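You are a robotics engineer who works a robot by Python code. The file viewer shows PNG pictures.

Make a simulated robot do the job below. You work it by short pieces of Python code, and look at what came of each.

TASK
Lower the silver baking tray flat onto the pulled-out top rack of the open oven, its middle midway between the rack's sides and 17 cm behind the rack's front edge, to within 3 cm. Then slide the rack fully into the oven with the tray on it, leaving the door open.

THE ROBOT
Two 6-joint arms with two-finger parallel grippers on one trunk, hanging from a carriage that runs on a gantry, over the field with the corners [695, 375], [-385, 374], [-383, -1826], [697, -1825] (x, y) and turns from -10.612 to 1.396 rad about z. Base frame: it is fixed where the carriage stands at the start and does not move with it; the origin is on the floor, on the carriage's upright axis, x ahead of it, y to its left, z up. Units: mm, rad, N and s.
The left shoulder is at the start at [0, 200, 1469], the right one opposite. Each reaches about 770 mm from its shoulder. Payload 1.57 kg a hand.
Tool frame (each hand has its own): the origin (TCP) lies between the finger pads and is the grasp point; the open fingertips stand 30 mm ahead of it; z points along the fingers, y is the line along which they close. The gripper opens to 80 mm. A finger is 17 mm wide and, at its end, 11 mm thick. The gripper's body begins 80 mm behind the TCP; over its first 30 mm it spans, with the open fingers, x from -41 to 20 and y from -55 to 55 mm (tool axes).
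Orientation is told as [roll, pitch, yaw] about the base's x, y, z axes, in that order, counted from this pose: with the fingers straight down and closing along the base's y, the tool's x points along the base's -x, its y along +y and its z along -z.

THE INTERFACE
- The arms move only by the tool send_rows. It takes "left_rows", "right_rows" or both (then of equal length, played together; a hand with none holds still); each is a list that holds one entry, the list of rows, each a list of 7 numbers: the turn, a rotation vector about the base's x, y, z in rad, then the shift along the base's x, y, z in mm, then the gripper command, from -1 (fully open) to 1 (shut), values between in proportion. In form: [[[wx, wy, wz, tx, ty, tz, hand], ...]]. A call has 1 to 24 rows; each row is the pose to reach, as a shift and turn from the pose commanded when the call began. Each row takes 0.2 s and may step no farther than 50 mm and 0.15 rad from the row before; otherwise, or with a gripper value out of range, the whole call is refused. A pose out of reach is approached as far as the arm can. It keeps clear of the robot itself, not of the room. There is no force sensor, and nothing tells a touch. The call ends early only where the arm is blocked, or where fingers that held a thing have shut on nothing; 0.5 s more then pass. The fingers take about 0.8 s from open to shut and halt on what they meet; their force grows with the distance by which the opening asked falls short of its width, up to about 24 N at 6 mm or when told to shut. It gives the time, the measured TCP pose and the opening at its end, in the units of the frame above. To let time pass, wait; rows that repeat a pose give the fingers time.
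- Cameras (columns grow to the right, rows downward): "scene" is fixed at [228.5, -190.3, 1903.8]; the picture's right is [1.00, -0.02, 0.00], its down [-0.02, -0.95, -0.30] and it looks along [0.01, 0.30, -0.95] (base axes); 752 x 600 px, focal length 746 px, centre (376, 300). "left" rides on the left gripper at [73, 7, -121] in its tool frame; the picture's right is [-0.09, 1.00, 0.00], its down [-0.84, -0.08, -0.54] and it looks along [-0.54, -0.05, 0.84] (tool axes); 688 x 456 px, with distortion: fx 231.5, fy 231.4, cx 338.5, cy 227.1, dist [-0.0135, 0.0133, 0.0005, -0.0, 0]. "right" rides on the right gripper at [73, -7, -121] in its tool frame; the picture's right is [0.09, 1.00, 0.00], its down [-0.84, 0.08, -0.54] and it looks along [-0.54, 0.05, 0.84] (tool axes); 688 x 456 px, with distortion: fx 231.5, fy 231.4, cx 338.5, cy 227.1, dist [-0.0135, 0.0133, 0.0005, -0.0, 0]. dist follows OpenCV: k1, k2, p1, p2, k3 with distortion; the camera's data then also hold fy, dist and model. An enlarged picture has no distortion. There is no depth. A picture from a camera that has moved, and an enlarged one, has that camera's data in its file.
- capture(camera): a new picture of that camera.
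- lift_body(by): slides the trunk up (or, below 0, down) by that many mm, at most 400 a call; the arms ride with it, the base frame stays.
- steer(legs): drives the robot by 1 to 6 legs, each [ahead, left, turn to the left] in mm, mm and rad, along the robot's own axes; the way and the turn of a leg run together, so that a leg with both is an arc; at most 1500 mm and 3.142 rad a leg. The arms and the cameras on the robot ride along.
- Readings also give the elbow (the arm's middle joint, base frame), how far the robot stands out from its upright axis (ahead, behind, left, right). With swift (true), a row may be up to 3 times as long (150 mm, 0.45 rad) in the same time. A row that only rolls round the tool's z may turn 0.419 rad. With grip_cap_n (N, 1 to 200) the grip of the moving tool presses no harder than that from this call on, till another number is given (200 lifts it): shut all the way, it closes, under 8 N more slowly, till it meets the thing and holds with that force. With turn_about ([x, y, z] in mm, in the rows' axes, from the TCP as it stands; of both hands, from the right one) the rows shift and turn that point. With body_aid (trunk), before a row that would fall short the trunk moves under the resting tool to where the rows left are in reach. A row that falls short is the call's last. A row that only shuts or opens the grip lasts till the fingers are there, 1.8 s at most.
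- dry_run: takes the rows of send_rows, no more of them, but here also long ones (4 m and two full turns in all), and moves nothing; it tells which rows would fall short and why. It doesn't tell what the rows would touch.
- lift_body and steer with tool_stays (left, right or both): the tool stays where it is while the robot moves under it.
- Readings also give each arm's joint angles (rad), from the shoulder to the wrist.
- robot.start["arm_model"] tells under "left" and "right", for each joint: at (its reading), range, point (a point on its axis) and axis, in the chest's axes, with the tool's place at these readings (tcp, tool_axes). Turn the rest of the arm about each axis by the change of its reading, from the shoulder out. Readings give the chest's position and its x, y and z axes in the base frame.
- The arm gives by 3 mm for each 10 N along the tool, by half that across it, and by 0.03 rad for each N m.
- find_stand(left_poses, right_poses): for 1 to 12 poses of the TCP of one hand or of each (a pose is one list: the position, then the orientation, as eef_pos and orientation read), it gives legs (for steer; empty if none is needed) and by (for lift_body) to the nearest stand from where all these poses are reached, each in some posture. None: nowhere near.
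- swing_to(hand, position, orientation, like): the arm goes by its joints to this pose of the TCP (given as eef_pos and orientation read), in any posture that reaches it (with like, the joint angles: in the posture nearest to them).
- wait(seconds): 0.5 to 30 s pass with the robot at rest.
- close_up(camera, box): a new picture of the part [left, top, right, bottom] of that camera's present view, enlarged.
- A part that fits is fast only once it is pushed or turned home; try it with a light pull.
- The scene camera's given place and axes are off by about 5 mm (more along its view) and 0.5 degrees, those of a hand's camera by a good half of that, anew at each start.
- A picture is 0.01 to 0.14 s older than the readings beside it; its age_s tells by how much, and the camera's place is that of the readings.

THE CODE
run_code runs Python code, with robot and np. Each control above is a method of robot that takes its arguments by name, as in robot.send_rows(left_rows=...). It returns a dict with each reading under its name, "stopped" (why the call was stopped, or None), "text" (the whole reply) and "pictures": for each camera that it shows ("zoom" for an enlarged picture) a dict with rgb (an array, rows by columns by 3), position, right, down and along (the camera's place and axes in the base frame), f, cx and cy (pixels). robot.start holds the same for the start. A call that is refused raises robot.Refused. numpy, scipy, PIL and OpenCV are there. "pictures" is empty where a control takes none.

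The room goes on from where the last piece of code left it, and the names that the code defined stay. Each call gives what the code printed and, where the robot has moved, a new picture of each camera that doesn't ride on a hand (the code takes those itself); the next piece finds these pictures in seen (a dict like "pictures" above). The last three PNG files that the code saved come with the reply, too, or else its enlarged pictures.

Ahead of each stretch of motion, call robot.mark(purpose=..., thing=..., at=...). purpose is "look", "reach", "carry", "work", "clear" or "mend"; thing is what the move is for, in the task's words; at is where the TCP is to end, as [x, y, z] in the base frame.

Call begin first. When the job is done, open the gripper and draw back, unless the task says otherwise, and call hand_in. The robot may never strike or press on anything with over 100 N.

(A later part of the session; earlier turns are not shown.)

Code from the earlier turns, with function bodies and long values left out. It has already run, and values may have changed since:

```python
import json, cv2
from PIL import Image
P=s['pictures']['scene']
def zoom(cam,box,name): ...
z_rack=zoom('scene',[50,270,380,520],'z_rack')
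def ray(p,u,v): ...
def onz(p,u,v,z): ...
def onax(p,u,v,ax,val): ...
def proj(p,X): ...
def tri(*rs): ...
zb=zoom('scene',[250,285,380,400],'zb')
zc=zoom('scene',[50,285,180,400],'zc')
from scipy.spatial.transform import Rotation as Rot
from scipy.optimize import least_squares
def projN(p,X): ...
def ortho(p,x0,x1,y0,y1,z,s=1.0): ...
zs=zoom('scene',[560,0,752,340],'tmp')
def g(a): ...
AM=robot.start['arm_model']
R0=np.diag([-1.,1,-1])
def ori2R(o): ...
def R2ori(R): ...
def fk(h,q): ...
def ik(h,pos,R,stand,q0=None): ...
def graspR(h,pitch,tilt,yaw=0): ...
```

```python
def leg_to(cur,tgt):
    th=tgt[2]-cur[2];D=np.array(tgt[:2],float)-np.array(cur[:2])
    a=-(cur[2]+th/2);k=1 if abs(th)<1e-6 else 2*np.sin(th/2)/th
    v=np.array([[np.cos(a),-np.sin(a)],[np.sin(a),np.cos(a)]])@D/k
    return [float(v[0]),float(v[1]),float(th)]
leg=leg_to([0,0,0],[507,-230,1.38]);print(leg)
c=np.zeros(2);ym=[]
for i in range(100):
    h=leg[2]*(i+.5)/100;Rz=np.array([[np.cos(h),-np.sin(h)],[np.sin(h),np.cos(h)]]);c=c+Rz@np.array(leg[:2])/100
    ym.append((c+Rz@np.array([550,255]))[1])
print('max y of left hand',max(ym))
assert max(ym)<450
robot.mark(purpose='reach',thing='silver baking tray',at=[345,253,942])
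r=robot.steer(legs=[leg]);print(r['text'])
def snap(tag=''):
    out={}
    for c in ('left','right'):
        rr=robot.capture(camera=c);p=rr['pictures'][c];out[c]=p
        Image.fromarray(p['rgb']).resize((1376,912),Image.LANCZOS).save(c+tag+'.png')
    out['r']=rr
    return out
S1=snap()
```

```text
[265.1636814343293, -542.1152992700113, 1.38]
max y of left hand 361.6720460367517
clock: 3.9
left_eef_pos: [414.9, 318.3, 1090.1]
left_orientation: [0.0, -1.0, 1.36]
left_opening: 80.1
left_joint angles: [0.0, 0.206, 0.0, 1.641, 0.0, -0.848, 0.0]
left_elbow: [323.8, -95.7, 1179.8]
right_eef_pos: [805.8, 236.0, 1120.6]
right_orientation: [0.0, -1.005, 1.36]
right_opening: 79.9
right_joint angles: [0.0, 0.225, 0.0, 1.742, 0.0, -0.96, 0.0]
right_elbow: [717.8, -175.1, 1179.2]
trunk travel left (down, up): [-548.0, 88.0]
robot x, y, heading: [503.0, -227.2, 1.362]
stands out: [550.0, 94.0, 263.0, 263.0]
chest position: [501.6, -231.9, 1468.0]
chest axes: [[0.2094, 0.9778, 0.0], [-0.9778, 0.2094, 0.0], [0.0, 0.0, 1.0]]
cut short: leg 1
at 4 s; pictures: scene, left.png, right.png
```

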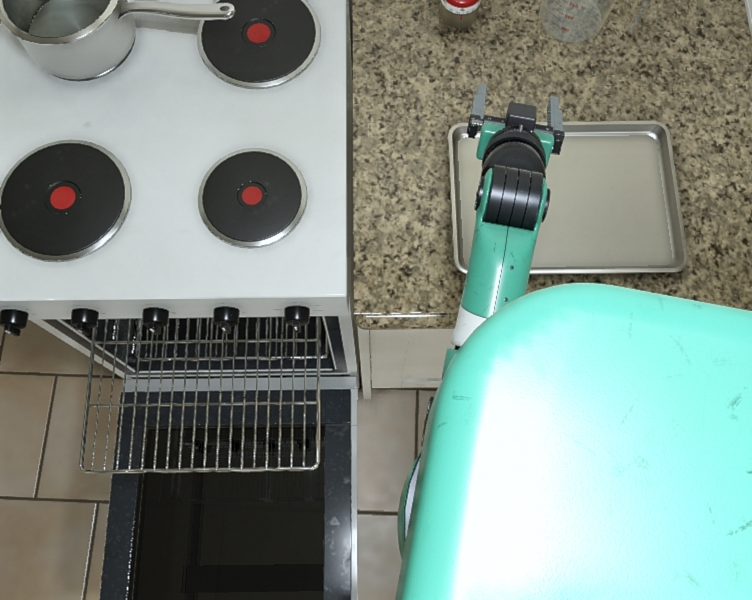

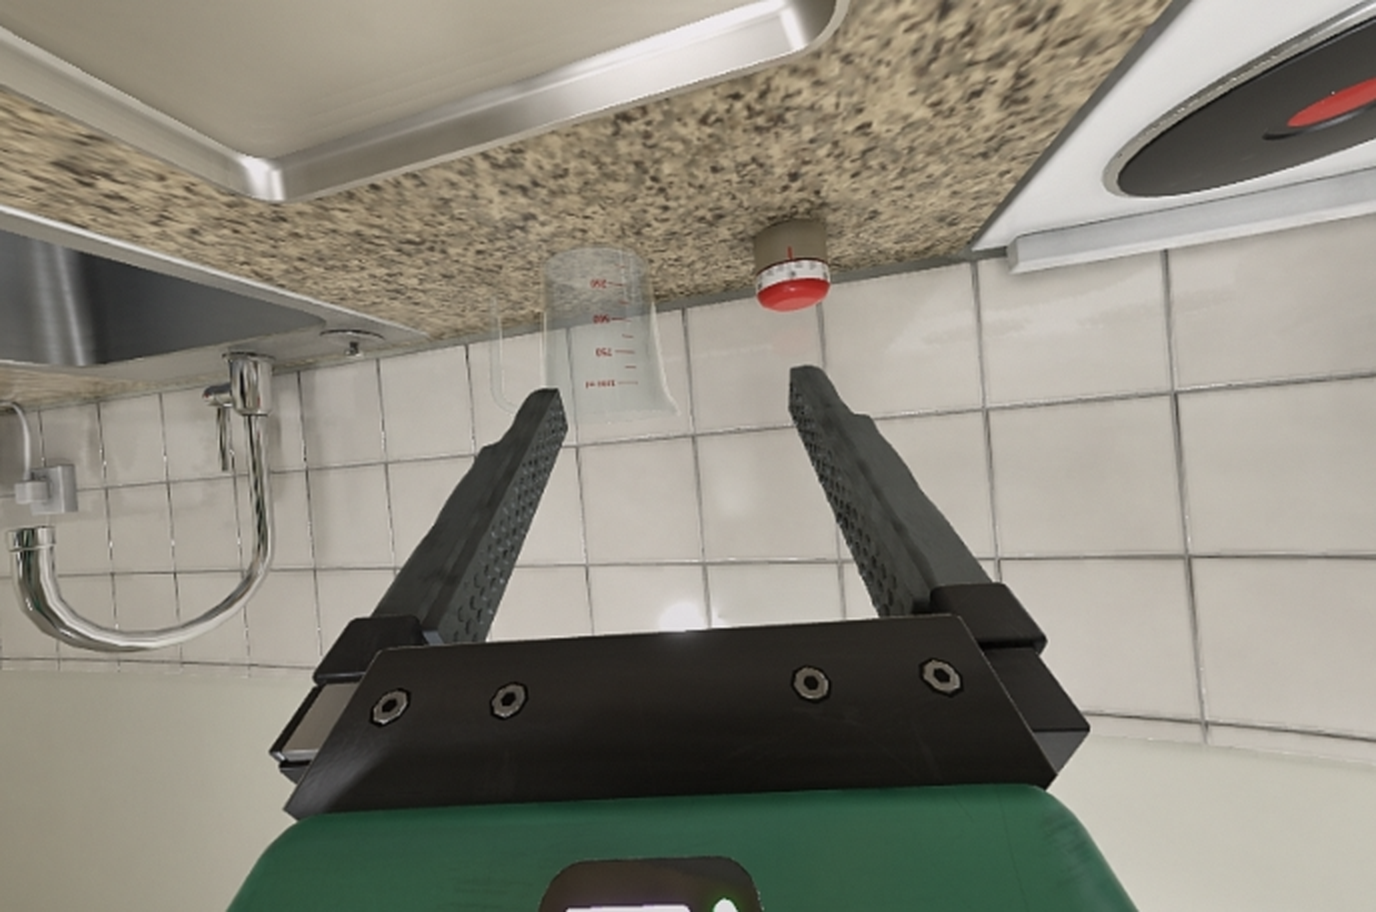

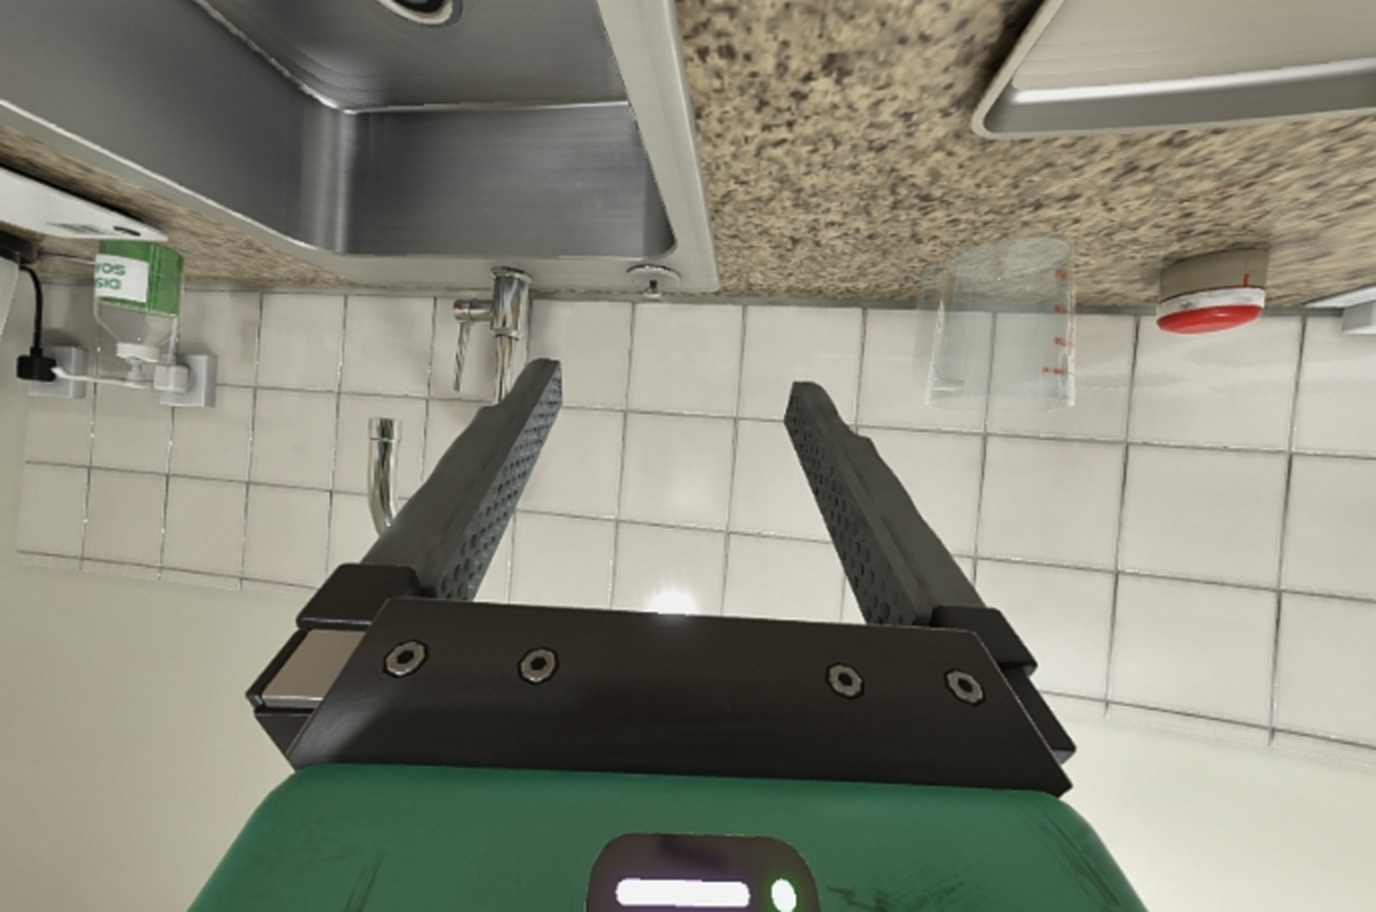

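```python
sc1=seen['scene']
z_oven=zoom('scene',[0,270,376,570],'z_oven')
z_tray1=zoom('scene',[430,60,710,284],'z_tray1')
HH=('left','right')
def meas(r): return {h:(np.array(r[h+'_eef_pos'],float),ori2R(r[h+'_orientation'])) for h in HH}
cmd=meas(S1['r'])
def gcmd(op): return float(np.clip(1-op/40,-1,1))
grip={'left':-1.,'right':-1.}
def ease(n): 
    t=np.arange(1,n+1)/n; return t*t*(3-2*t)
def line(h,pos,R,n,g1=None,start=None,gfrac=0.6):
    p0,Ra=start if start is not None else cmd[h];g0=grip[h];g1=g0 if g1 is None else g1
    w=Rot.from_matrix(R@Ra.T).as_rotvec()
    return [(p0+(np.array(pos)-p0)*s,Rot.from_rotvec(w*s).as_matrix()@Ra,g0+(g1-g0)*min(1,(i+1)/(n*gfrac))) for i,s in enumerate(ease(n))]
def torows(h,path):
    p0,Ra=cmd[h]
    return [[[float(v) for v in np.r_[Rot.from_matrix(R@Ra.T).as_rotvec(),p-p0,g]] for p,R,g in path]]
def play(paths,dry=False,**kw):
    a={h+'_rows':torows(h,p) for h,p in paths.items()}
    if dry:
        r=robot.dry_run(**a);print(r['text']);return r
    r=robot.send_rows(**a,**kw)
    for h,p in paths.items():
        cmd[h]=(np.array(p[-1][0]),p[-1][1]);grip[h]=p[-1][2]
    print(r['text']);m=meas(r)
    for h in paths: print(h,'meas-cmd',m[h][0]-cmd[h][0],Rot.from_matrix(m[h][1]@cmd[h][1].T).as_rotvec())
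    return r
GR={h:graspR(h,42,12) for h in HH}
pre={h:np.array([x,262,958])-30*GR[h][:,2] for h,x in (('left',345),('right',670))}
for h in HH: print(pre[h],*ik(h,pre[h],GR[h],[502,-230,1470,1.36]))
paths={h:line(h,pre[h],GR[h],9,gcmd(30)) for h in HH}
play(paths,dry=True)
```

```text
z_oven (600, 752, 3) {'position': array([ 228.5, -190.3, 1903.8]), 'right': array([ 1.   , -0.017,  0.   ]), 'down': array([-0.016, -0.953, -0.302]), 'along': array([ 0.005,  0.302, -0.953]), 'f': 1492.2, 'cx': 752.0, 'cy': 60.0, 'age_s': 0.126}
z_tray1 (600, 752, 3) {'position': array([ 228.5, -190.3, 1903.8]), 'right': array([ 1.   , -0.017,  0.   ]), 'down': array([-0.016, -0.953, -0.302]), 'along': array([ 0.005,  0.302, -0.953]), 'f': 1998.5, 'cx': -143.6, 'cy': 642.9, 'age_s': 0.126}
Traceback (most recent call last):
  File "code9", line 6, in <module>
    cmd=meas(S1['r'])
  File "code9", line 5, in meas
    def meas(r): return {h:(np.array(r[h+'_eef_pos'],float),ori2R(r[h+'_orientation'])) for h in HH}
                                     ~^^^^^^^^^^^^^^
KeyError: 'left_eef_pos'
at 4 s; pictures: z_oven.png, z_tray1.png
```

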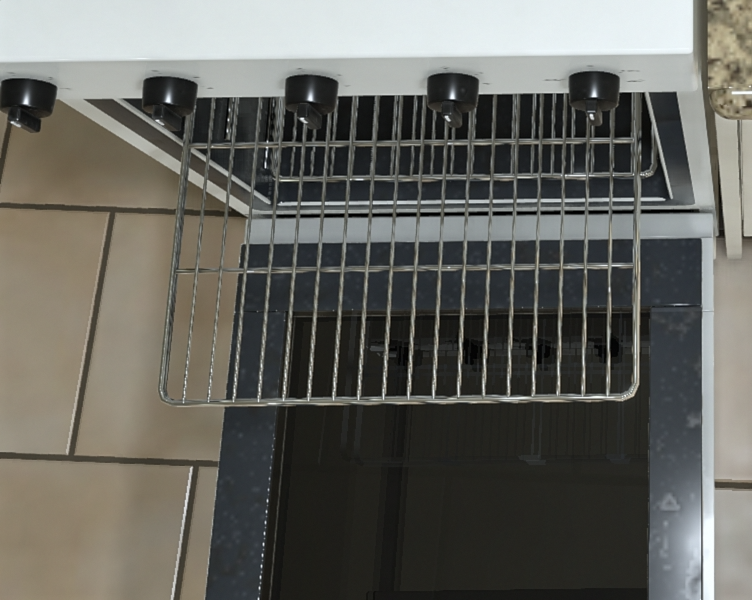

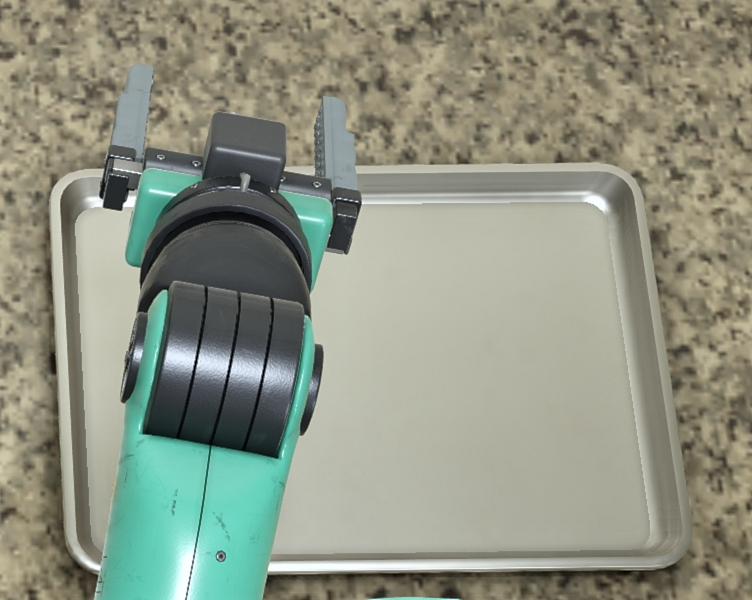

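```python
cmd=meas(r);print(cmd)
def gcmd(op): return float(np.clip(1-op/40,-1,1))
grip={'left':-1.,'right':-1.}
def ease(n): 
    t=np.arange(1,n+1)/n; return t*t*(3-2*t)
def line(h,pos,R,n,g1=None,start=None,gfrac=0.6):
    p0,Ra=start if start is not None else cmd[h];g0=grip[h];g1=g0 if g1 is None else g1
    w=Rot.from_matrix(R@Ra.T).as_rotvec()
    return [(p0+(np.array(pos)-p0)*s,Rot.from_rotvec(w*s).as_matrix()@Ra,g0+(g1-g0)*min(1,(i+1)/(n*gfrac))) for i,s in enumerate(ease(n))]
def torows(h,path):
    p0,Ra=cmd[h]
    return [[[float(v) for v in np.r_[Rot.from_matrix(R@Ra.T).as_rotvec(),p-p0,g]] for p,R,g in path]]
def play(paths,dry=False,**kw):
    a={h+'_rows':torows(h,p) for h,p in paths.items()}
    if dry:
        r=robot.dry_run(**a);print(r['text']);return r
    r=robot.send_rows(**a,**kw)
    for h,p in paths.items():
        cmd[h]=(np.array(p[-1][0]),p[-1][1]);grip[h]=p[-1][2]
    print(r['text']);m=meas(r)
    for h in paths: print(h,'meas-cmd',m[h][0]-cmd[h][0],Rot.from_matrix(m[h][1]@cmd[h][1].T).as_rotvec())
    return r
GR={h:graspR(h,42,12) for h in HH}
pre={h:np.array([x,262,958])-30*GR[h][:,2] for h,x in (('left',345),('right',670))}
for h in HH: print(pre[h],*ik(h,pre[h],GR[h],[502,-230,1470,1.36]))
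paths={h:line(h,pre[h],GR[h],9,gcmd(30)) for h in HH}
_=play(paths,dry=True)
# rim check from the present pictures
for c,uvs in (('left',[(320,194),(760,69),(550,130),(845,15),(100,132),(220,188)]),('right',[(1020,138),(1370,114),(985,92),(1040,8)])):
    for uv in uvs: print(c,uv,onz(S1[c],uv[0]/2-.25,uv[1]/2-.25,927))
```

```text
{'left': (array([ 414.9,  318.3, 1090.1]), array([[-0.113, -0.978,  0.176],
       [-0.528,  0.209,  0.823],
       [-0.841,  0.   , -0.54 ]])), 'right': (array([ 805.8,  236. , 1120.6]), array([[-0.112, -0.978,  0.177],
       [-0.524,  0.209,  0.825],
       [-0.844,  0.   , -0.536]]))}
[340.365 241.926 979.807] [ 0.215  0.033  0.     1.573  0.207 -0.874  0.004] 0.0 [ 306.628 -144.796 1168.359] [ 305.593   91.39  1143.364]
[674.635 241.926 979.807] [-0.177  0.337  0.     1.155  0.257 -0.769 -0.071] 0.0 [ 701.596 -140.247 1195.205] [ 709.391   91.305 1143.403]
every row is in reach
left (320, 194) [637.793 392.404 927.   ]
left (760, 69) [382.935 393.09  927.   ]
left (550, 130) [487.859 393.369 927.   ]
left (845, 15) [348.568 379.201 927.   ]
left (100, 132) [678.385 326.94  927.   ]
left (220, 188) [679.81  370.038 927.   ]
right (1020, 138) [643.782 392.042 927.   ]
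right (1370, 114) [491.525 392.733 927.   ]
right (985, 92) [678.929 355.912 927.   ]
right (1040, 8) [678.629 312.697 927.   ]
at 4 s; pictures: scene
```

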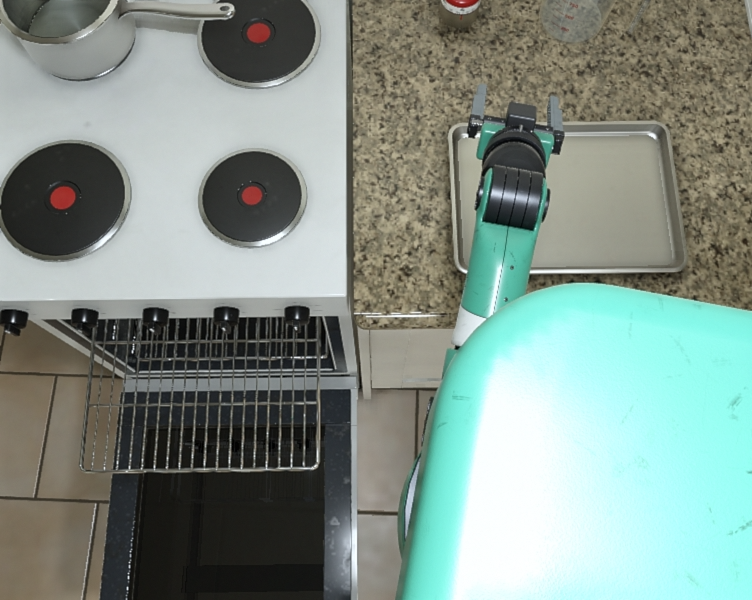

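```python
pre={h:np.array([x,262,956])-30*GR[h][:,2] for h,x in (('left',343.5),('right',679))}
paths={h:line(h,pre[h],GR[h],9,gcmd(28)) for h in HH}
robot.mark(purpose='reach',thing='silver baking tray',at=[345,253,942])
r=play(paths)
S2=snap();M2=meas(r)
```

```text
clock: 6.1
left_eef_pos: [339.3, 241.3, 978.2]
left_orientation: [-0.282, -0.714, 1.759]
left_opening: 27.4
left_joint angles: [0.22, 0.035, 0.0, 1.569, 0.213, -0.871, -0.003]
left_elbow: [307.6, -144.5, 1165.6]
right_eef_pos: [683.3, 241.4, 975.7]
right_orientation: [0.272, -0.711, 1.391]
right_opening: 27.7
right_joint angles: [-0.155, 0.339, 0.0, 1.145, 0.276, -0.768, -0.106]
right_elbow: [702.5, -141.4, 1193.6]
left joints allow a turn about the tool's z of: [2.967, -2.967]
right joints allow a turn about the tool's z of: [2.967, -2.793]
trunk travel left (down, up): [-548.0, 88.0]
robot x, y, heading: [503.3, -227.2, 1.362]
stands out: [528.0, 94.0, 305.0, 272.0]
chest position: [501.9, -231.9, 1468.0]
chest axes: [[0.2091, 0.9779, 0.0], [-0.9779, 0.2091, 0.0], [0.0, 0.0, 1.0]]
left meas-cmd [ 0.435 -0.626  0.393] [ 0.001 -0.002  0.001]
right meas-cmd [-0.335 -0.526 -2.107] [-0.003 -0.004  0.001]
at 6 s; pictures: scene, left.png, right.png
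```

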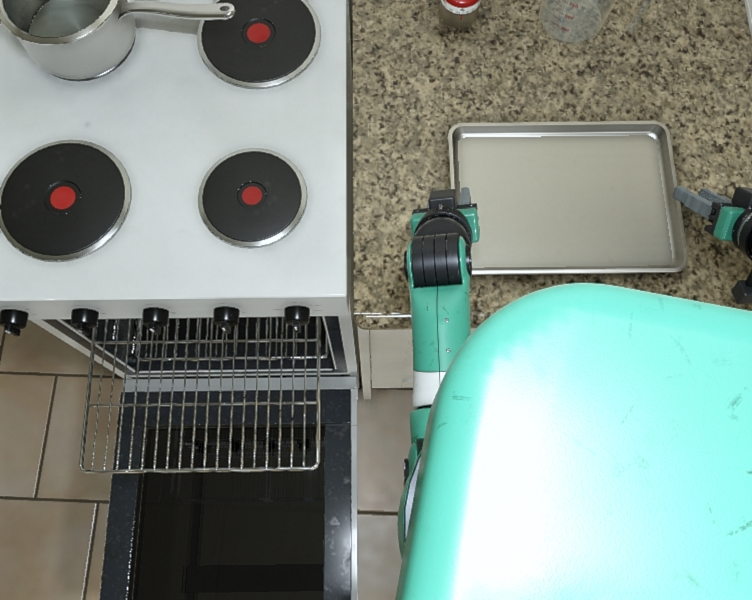

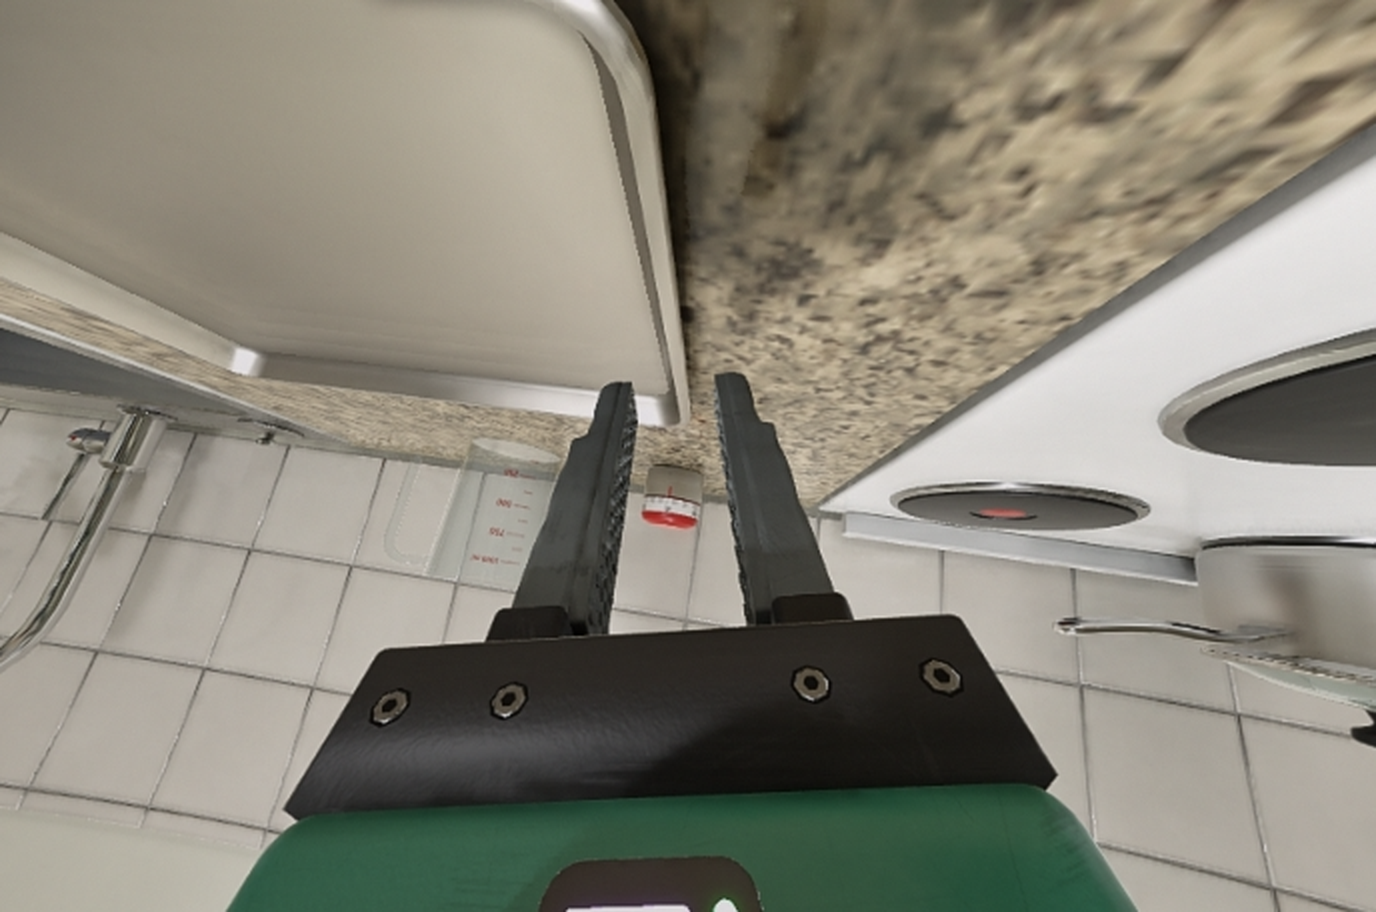

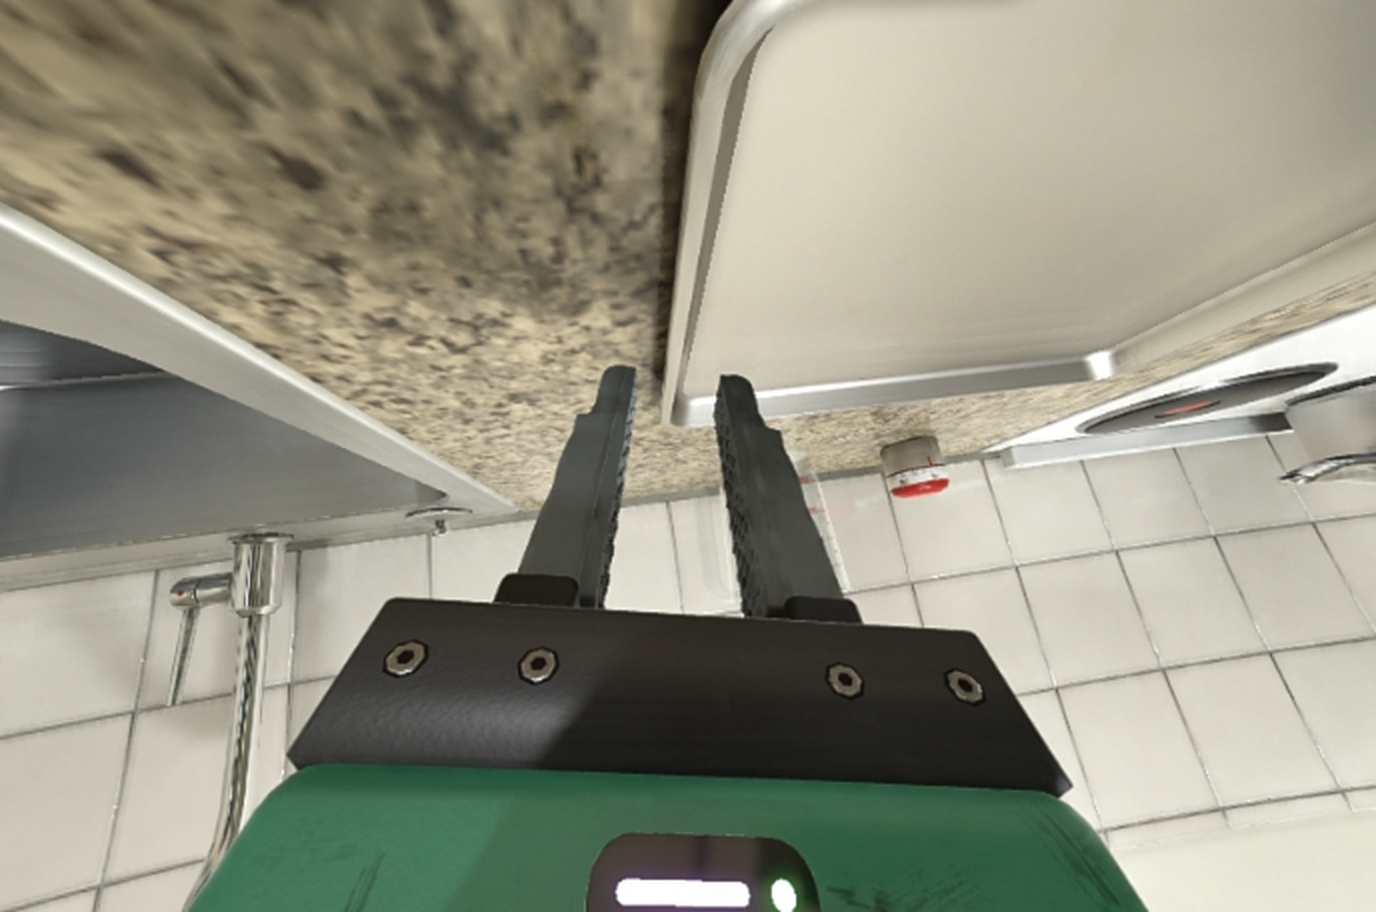

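```python
Z2={h:zoom(h,[230,100,430,232],'z2'+h) for h in HH}
for h in HH:
    p=Z2[h];im=p['rgb'].copy();T,R=M2[h];op=r[h+'_opening']
    for sx in (-8.5,8.5):
        for sy in (-1,1):
            for e in (0,11):
                u=proj(p,T+R@np.array([sx,sy*(op/2+e),30]));cv2.circle(im,tuple(int(round(v)) for v in u),2,(255,0,0),-1)
    Image.fromarray(im).resize((1376,904),Image.LANCZOS).save('z2'+h+'.png')
# counter height by texture, same camera from two places
for h,reg in (('left',(260,335,370,450)),('right',(700,800,330,420))):
    for z in (904,907,910,913,916):
        A=g(ortho(S2[h],*reg,z)); m=14
        B=g(ortho(S1[h],reg[0]-m,reg[1]+m,reg[2]-m,reg[3]+m,z))
        rr=cv2.matchTemplate(B,A,cv2.TM_CCOEFF_NORMED); _,mx,_,loc=cv2.minMaxLoc(rr)
        print(h,z,round(mx,2),loc[0]-m,-(loc[1]-m))
for z in (924,927,930):
  for c,uvs in (('left',[(655,100),(680,290),(650,424),(400,393),(100,315)]),('right',[(695,90),(671,290),(700,426),(950,398),(1250,322)])):
    print(z,c,[onz(S2[c],uv[0]/2-.25,uv[1]/2-.25,z)[:2].round(1) for uv in uvs])
for z in (908,911,914):
  for c,uvs in (('left',[(605,100),(650,310),(640,392),(400,366),(100,283)]),('right',[(742,100),(700,310),(700,394),(950,370),(1250,278)])):
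    print(z,c,[onz(S2[c],uv[0]/2-.25,uv[1]/2-.25,z)[:2].round(1) for uv in uvs])
zz=zoom('scene',[640,150,752,240],'zz')
```

```text
z2left (452, 688, 3) {'position': array([ 322.4,  105.2, 1017.6]), 'right': array([-0.987,  0.067, -0.149]), 'down': array([-0.127,  0.258,  0.958]), 'along': array([ 0.103,  0.964, -0.246]), 'f': 789.6, 'cx': 373.0, 'cy': 435.6, 'age_s': 0.033}
z2right (452, 688, 3) {'position': array([ 697.2,  104.6, 1017.3]), 'right': array([-0.988, -0.07 ,  0.141]), 'down': array([0.118, 0.262, 0.958]), 'along': array([-0.104,  0.963, -0.25 ]), 'f': 789.6, 'cx': 373.0, 'cy': 435.6, 'age_s': 0.046}
left 904 0.16 -9 10
left 907 0.13 -8 14
left 910 0.12 -1 -12
left 913 0.14 14 -12
left 916 0.14 2 -5
right 904 0.45 -3 -3
right 907 0.52 -1 0
right 910 0.54 1 4
right 913 0.51 3 7
right 916 0.46 5 11
924 left [array([346.3, 178.3]), array([345.1, 244. ]), array([375.3, 398.6]), array([556.9, 397.4]), array([686.4, 320.9])]
924 right [array([675.4, 174.6]), array([676.5, 241.4]), array([648.2, 395.2]), array([467.6, 395.8]), array([339.2, 318.5])]
927 left [array([345.5, 175.9]), array([344.4, 239.5]), array([373.6, 389.2]), array([549.4, 388. ]), array([674.8, 314. ])]
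927 right [array([676.1, 172.4]), array([677.2, 237. ]), array([649.8, 385.9]), array([475. , 386.4]), array([350.7, 311.6])]
930 left [array([344.7, 173.6]), array([343.7, 235.1]), array([371.9, 379.8]), array([541.8, 378.7]), array([663.1, 307.1])]
930 right [array([676.8, 170.1]), array([677.8, 232.6]), array([651.4, 376.5]), array([482.4, 377. ]), array([362.2, 304.7])]
908 left [array([363. , 191.4]), array([363.5, 284.6]), array([382.7, 383.4]), array([554.2, 386.2]), array([683.4, 313.4])]
908 right [array([659.6, 189.5]), array([659.3, 281.1]), array([647.7, 378.5]), array([471.5, 382.8]), array([361.1, 298. ])]
911 left [array([361.9, 189. ]), array([362.4, 279.7]), array([381. , 375.8]), array([547.8, 378.5]), array([673.5, 307.7])]
911 right [array([660.7, 187.1]), array([660.3, 276.2]), array([649.1, 371. ]), array([477.7, 375.2]), array([370.3, 292.7])]
914 left [array([360.8, 186.6]), array([361.2, 274.8]), array([379.4, 368.2]), array([541.5, 370.8]), array([663.6, 302. ])]
914 right [array([661.7, 184.8]), array([661.3, 271.4]), array([650.4, 363.5]), array([483.9, 367.5]), array([379.5, 287.4])]
zz (600, 752, 3) {'position': array([ 228.5, -190.3, 1903.8]), 'right': array([ 1.   , -0.017,  0.   ]), 'down': array([-0.016, -0.953, -0.302]), 'along': array([ 0.005,  0.302, -0.953]), 'f': 4974.2, 'cx': -1754.7, 'cy': 1000.0, 'age_s': 0.128}
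at 6 s; pictures: z2left.png, z2right.png, zz.png
```

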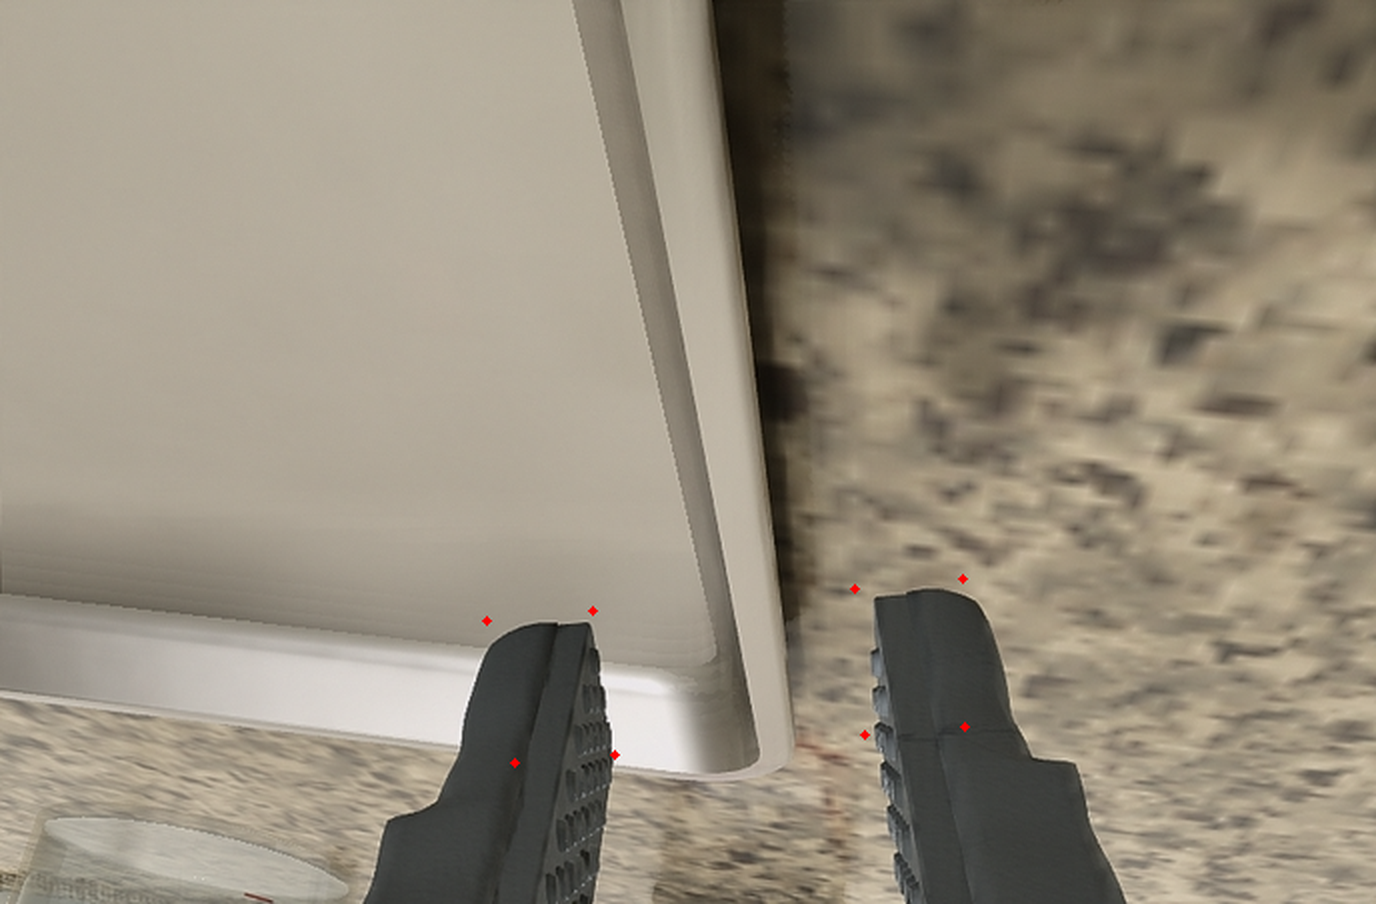

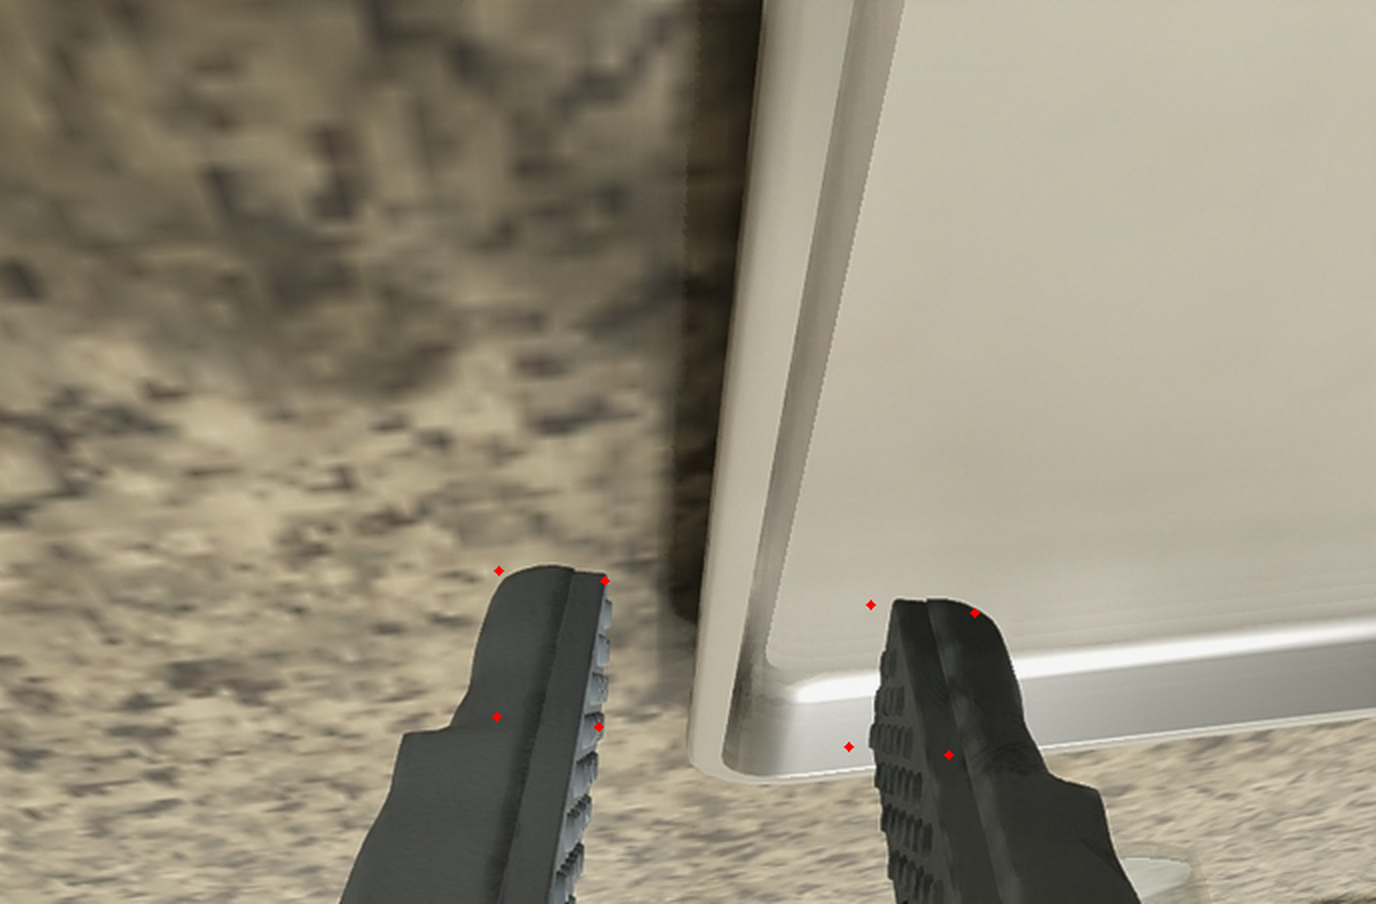

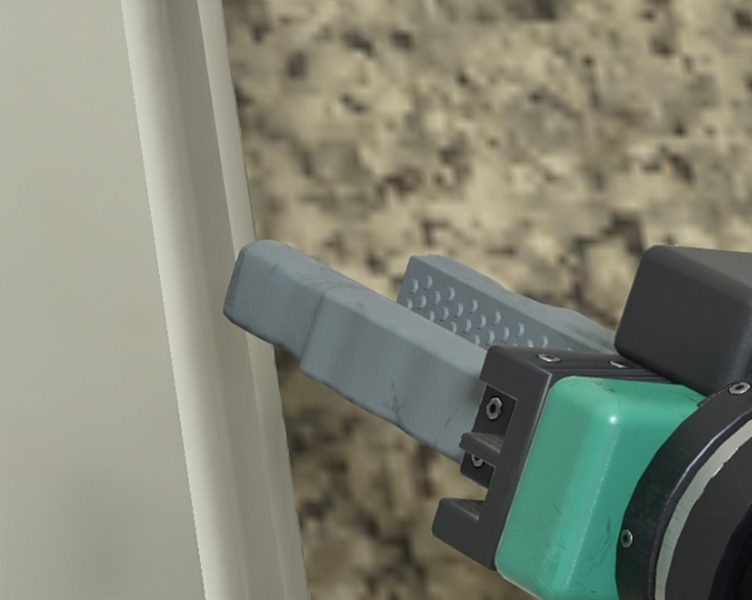

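```python
tips={'left':np.array([350.8,278.3,919.3]),'right':np.array([673.2,278.3,920.8])}
gp={h:tips[h]-30*GR[h][:,2] for h in HH}
paths={h:line(h,gp[h],GR[h],4,gcmd(24))+[(gp[h],GR[h],1.0)] for h in HH}
robot.mark(purpose='reach',thing='silver baking tray',at=[float(v) for v in gp['left']])
r=play(paths)
S3=snap();M3=meas(r)
zz3=zoom('scene',[640,150,752,240],'zz')
```

```text
clock: 8.1
left_eef_pos: [348.3, 257.8, 940.6]
left_orientation: [-0.291, -0.715, 1.766]
left_opening: 9.6
left_joint angles: [0.197, 0.115, 0.0, 1.304, 0.241, -0.686, -0.03]
left_elbow: [305.8, -123.1, 1174.2]
right_eef_pos: [676.7, 258.5, 943.5]
right_orientation: [0.284, -0.711, 1.386]
right_opening: 9.8
right_joint angles: [-0.175, 0.475, 0.0, 0.77, 0.368, -0.534, -0.208]
right_elbow: [700.9, -107.0, 1215.3]
left joints allow a turn about the tool's z of: [2.967, -2.967]
right joints allow a turn about the tool's z of: [3.142, -2.793]
trunk travel left (down, up): [-548.0, 88.0]
robot x, y, heading: [503.3, -227.2, 1.362]
stands out: [542.0, 94.0, 302.0, 273.0]
chest position: [501.8, -231.8, 1468.0]
chest axes: [[0.2091, 0.9779, 0.0], [-0.9779, 0.2091, 0.0001], [0.0001, -0.0001, 1.0]]
left meas-cmd [ 2.135 -0.426 -0.507] [ 0.003 -0.009  0.002]
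right meas-cmd [-1.135  0.274  0.893] [-0.002  0.004  0.004]
zz (600, 752, 3) {'position': array([ 228.5, -190.3, 1903.8]), 'right': array([ 1.   , -0.017,  0.   ]), 'down': array([-0.016, -0.953, -0.302]), 'along': array([ 0.005,  0.302, -0.953]), 'f': 4974.2, 'cx': -1754.7, 'cy': 1000.0, 'age_s': 0.085}
at 8 s; pictures: scene, left.png, right.png, zz.png
```

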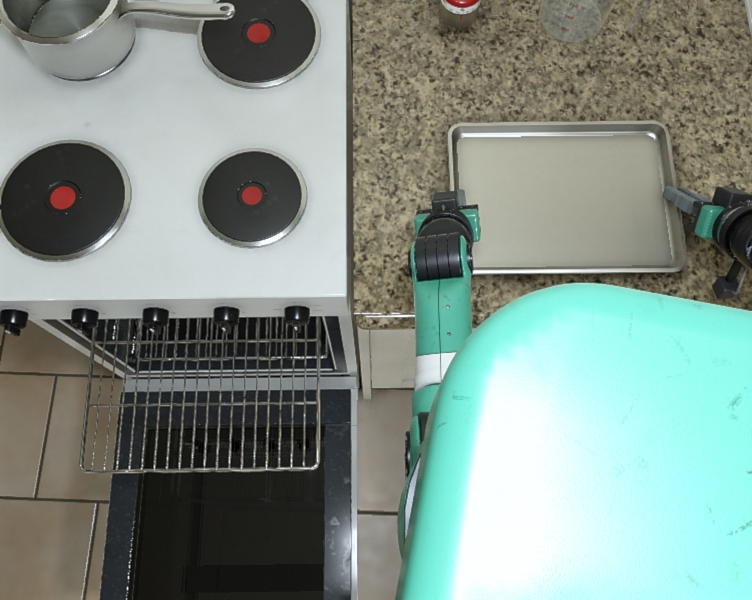

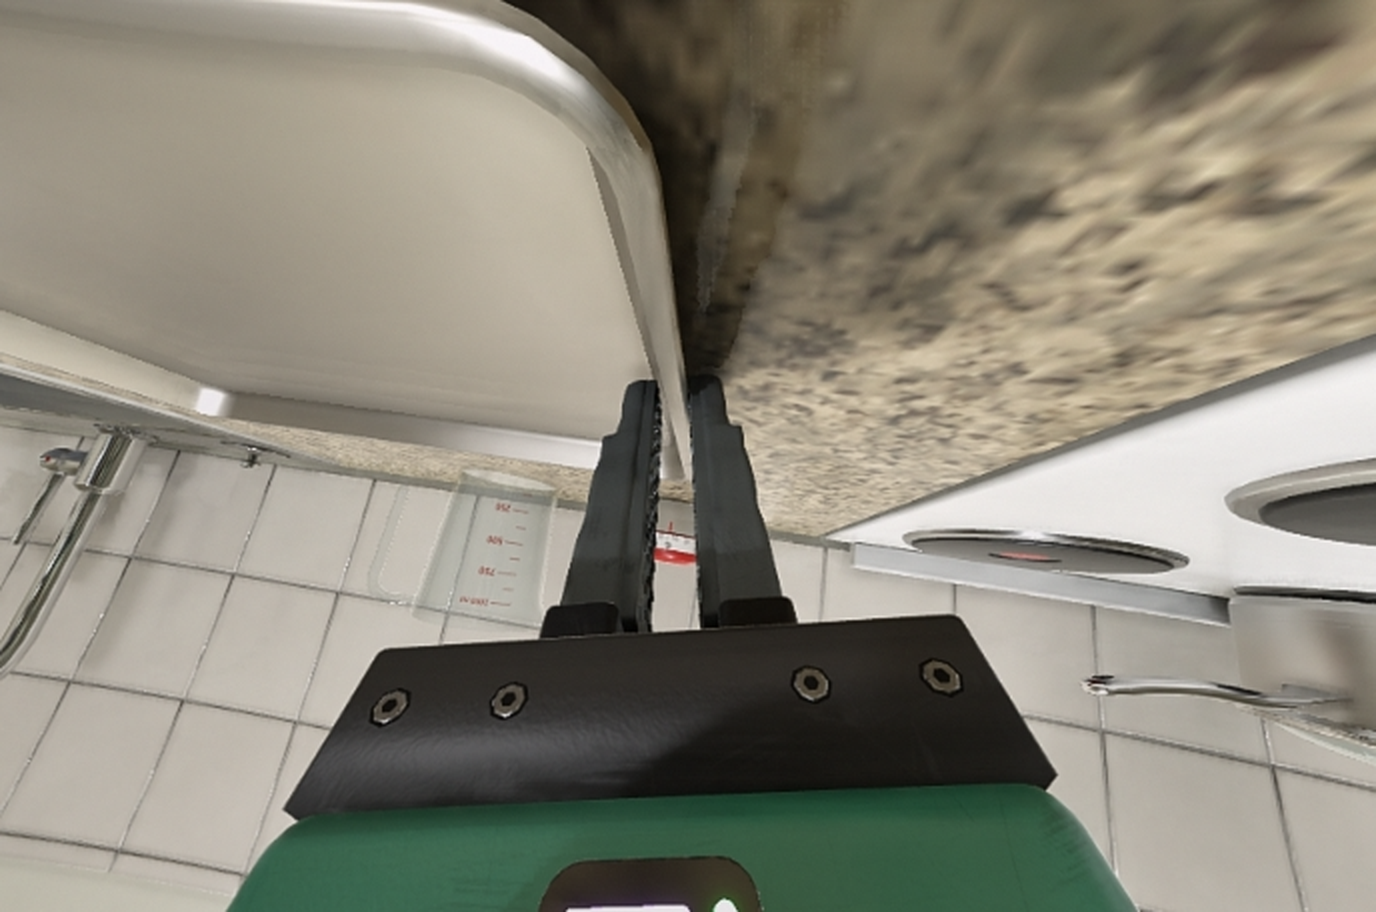

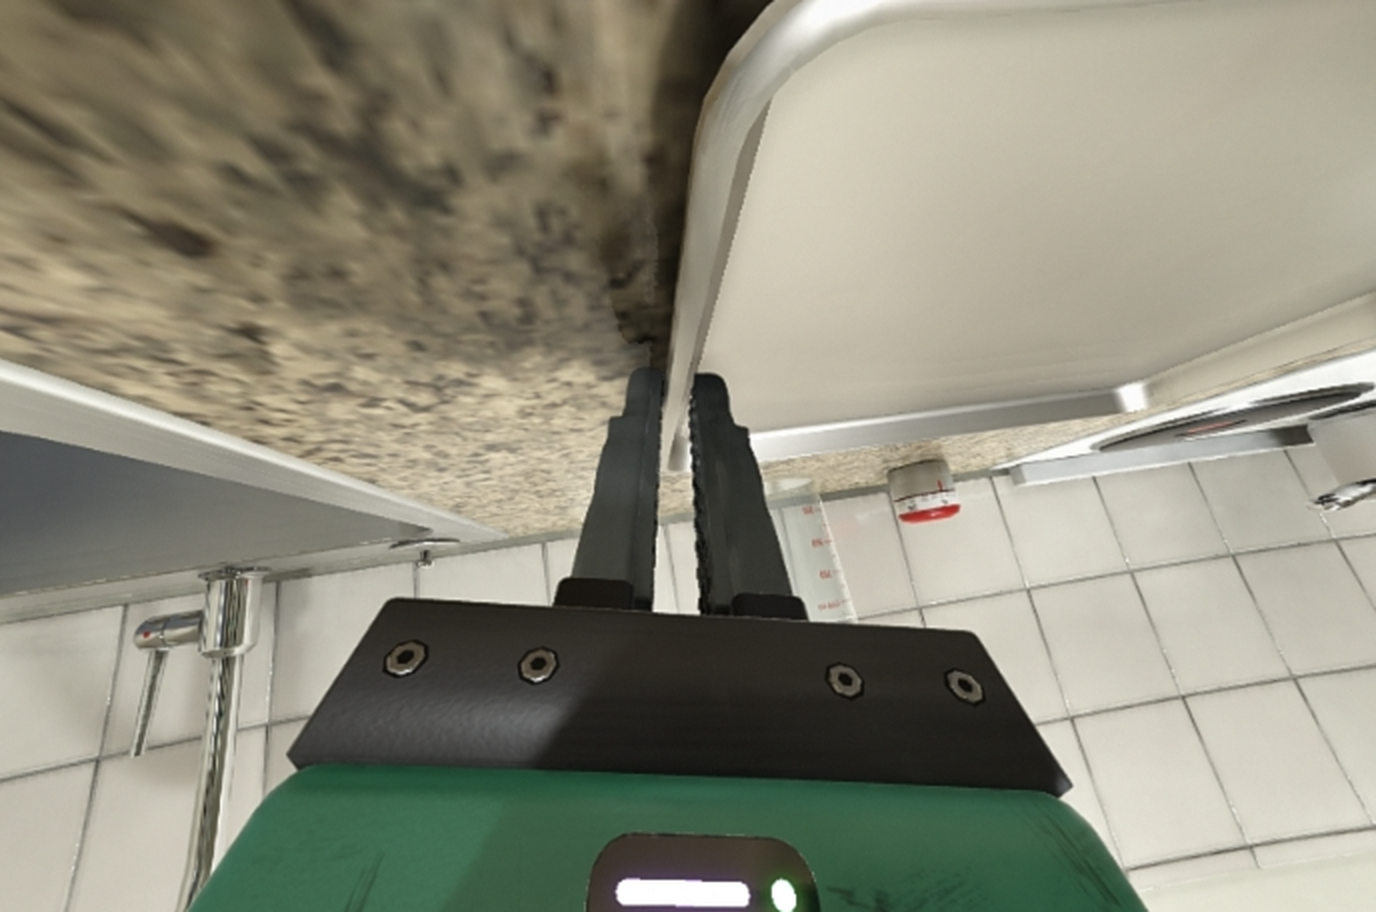

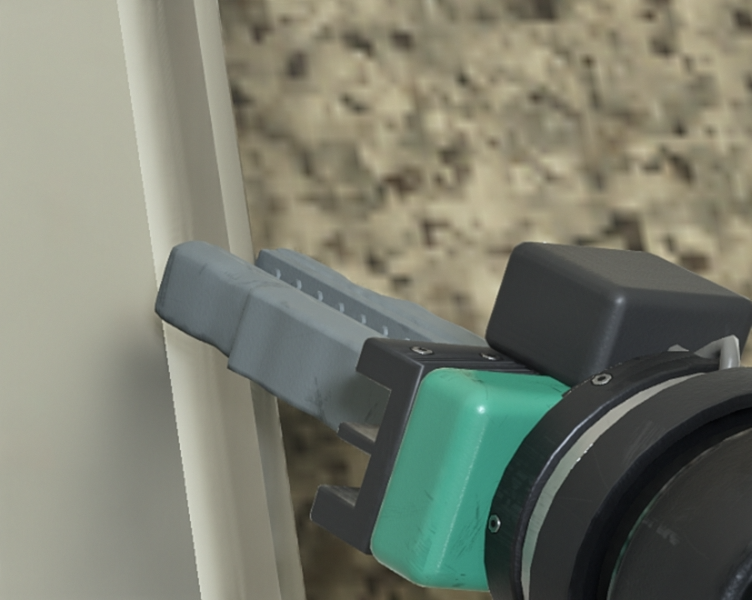

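```python
up={h:cmd[h][0]+np.array([1.5 if h=='left' else -1.5,0,50]) for h in HH}
for h in HH: print(ik(h,up[h],GR[h],[502,-231,1469,1.36]))
paths={h:line(h,up[h],GR[h],5) for h in HH}
d=play(paths,dry=True)
assert 'every row is in reach' in d['text']
robot.mark(purpose='carry',thing='silver baking tray',at=[float(v) for v in up['left']])
r=play(paths)
S4=snap();M4=meas(r)
```

```text
(array([ 0.19 ,  0.088,  0.   ,  1.558,  0.179, -0.908,  0.045]), 0.0, array([ 308.045, -129.258, 1170.21 ]), array([ 312.892,  107.69 , 1154.664]))
(array([-0.174,  0.396,  0.   ,  1.119,  0.254, -0.792, -0.066]), 0.0, array([ 702.574, -125.071, 1202.567]), array([ 711.092,  107.605, 1156.203]))
every row is in reach
clock: 9.8
left_eef_pos: [348.3, 259.2, 990.1]
left_orientation: [-0.284, -0.713, 1.761]
left_opening: 9.6
left_joint angles: [0.19, 0.091, 0.0, 1.55, 0.183, -0.902, 0.045]
left_elbow: [309.9, -127.7, 1169.8]
right_eef_pos: [676.0, 258.5, 991.4]
right_orientation: [0.283, -0.71, 1.382]
right_opening: 9.8
right_joint angles: [-0.173, 0.398, 0.0, 1.117, 0.258, -0.794, -0.068]
right_elbow: [704.6, -123.2, 1203.2]
left joints allow a turn about the tool's z of: [2.967, -2.967]
right joints allow a turn about the tool's z of: [2.967, -2.967]
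trunk travel left (down, up): [-548.0, 88.0]
robot x, y, heading: [503.3, -227.2, 1.362]
stands out: [542.0, 94.0, 299.0, 273.0]
chest position: [501.9, -232.1, 1467.9]
chest axes: [[0.2091, 0.9779, -0.0003], [-0.9779, 0.2091, 0.0], [0.0, 0.0003, 1.0]]
left meas-cmd [ 0.635  0.974 -1.007] [ 0.    -0.004  0.002]
right meas-cmd [-0.335  0.274 -1.207] [-0.003  0.004 -0.001]
at 10 s; pictures: scene, left.png, right.png
```

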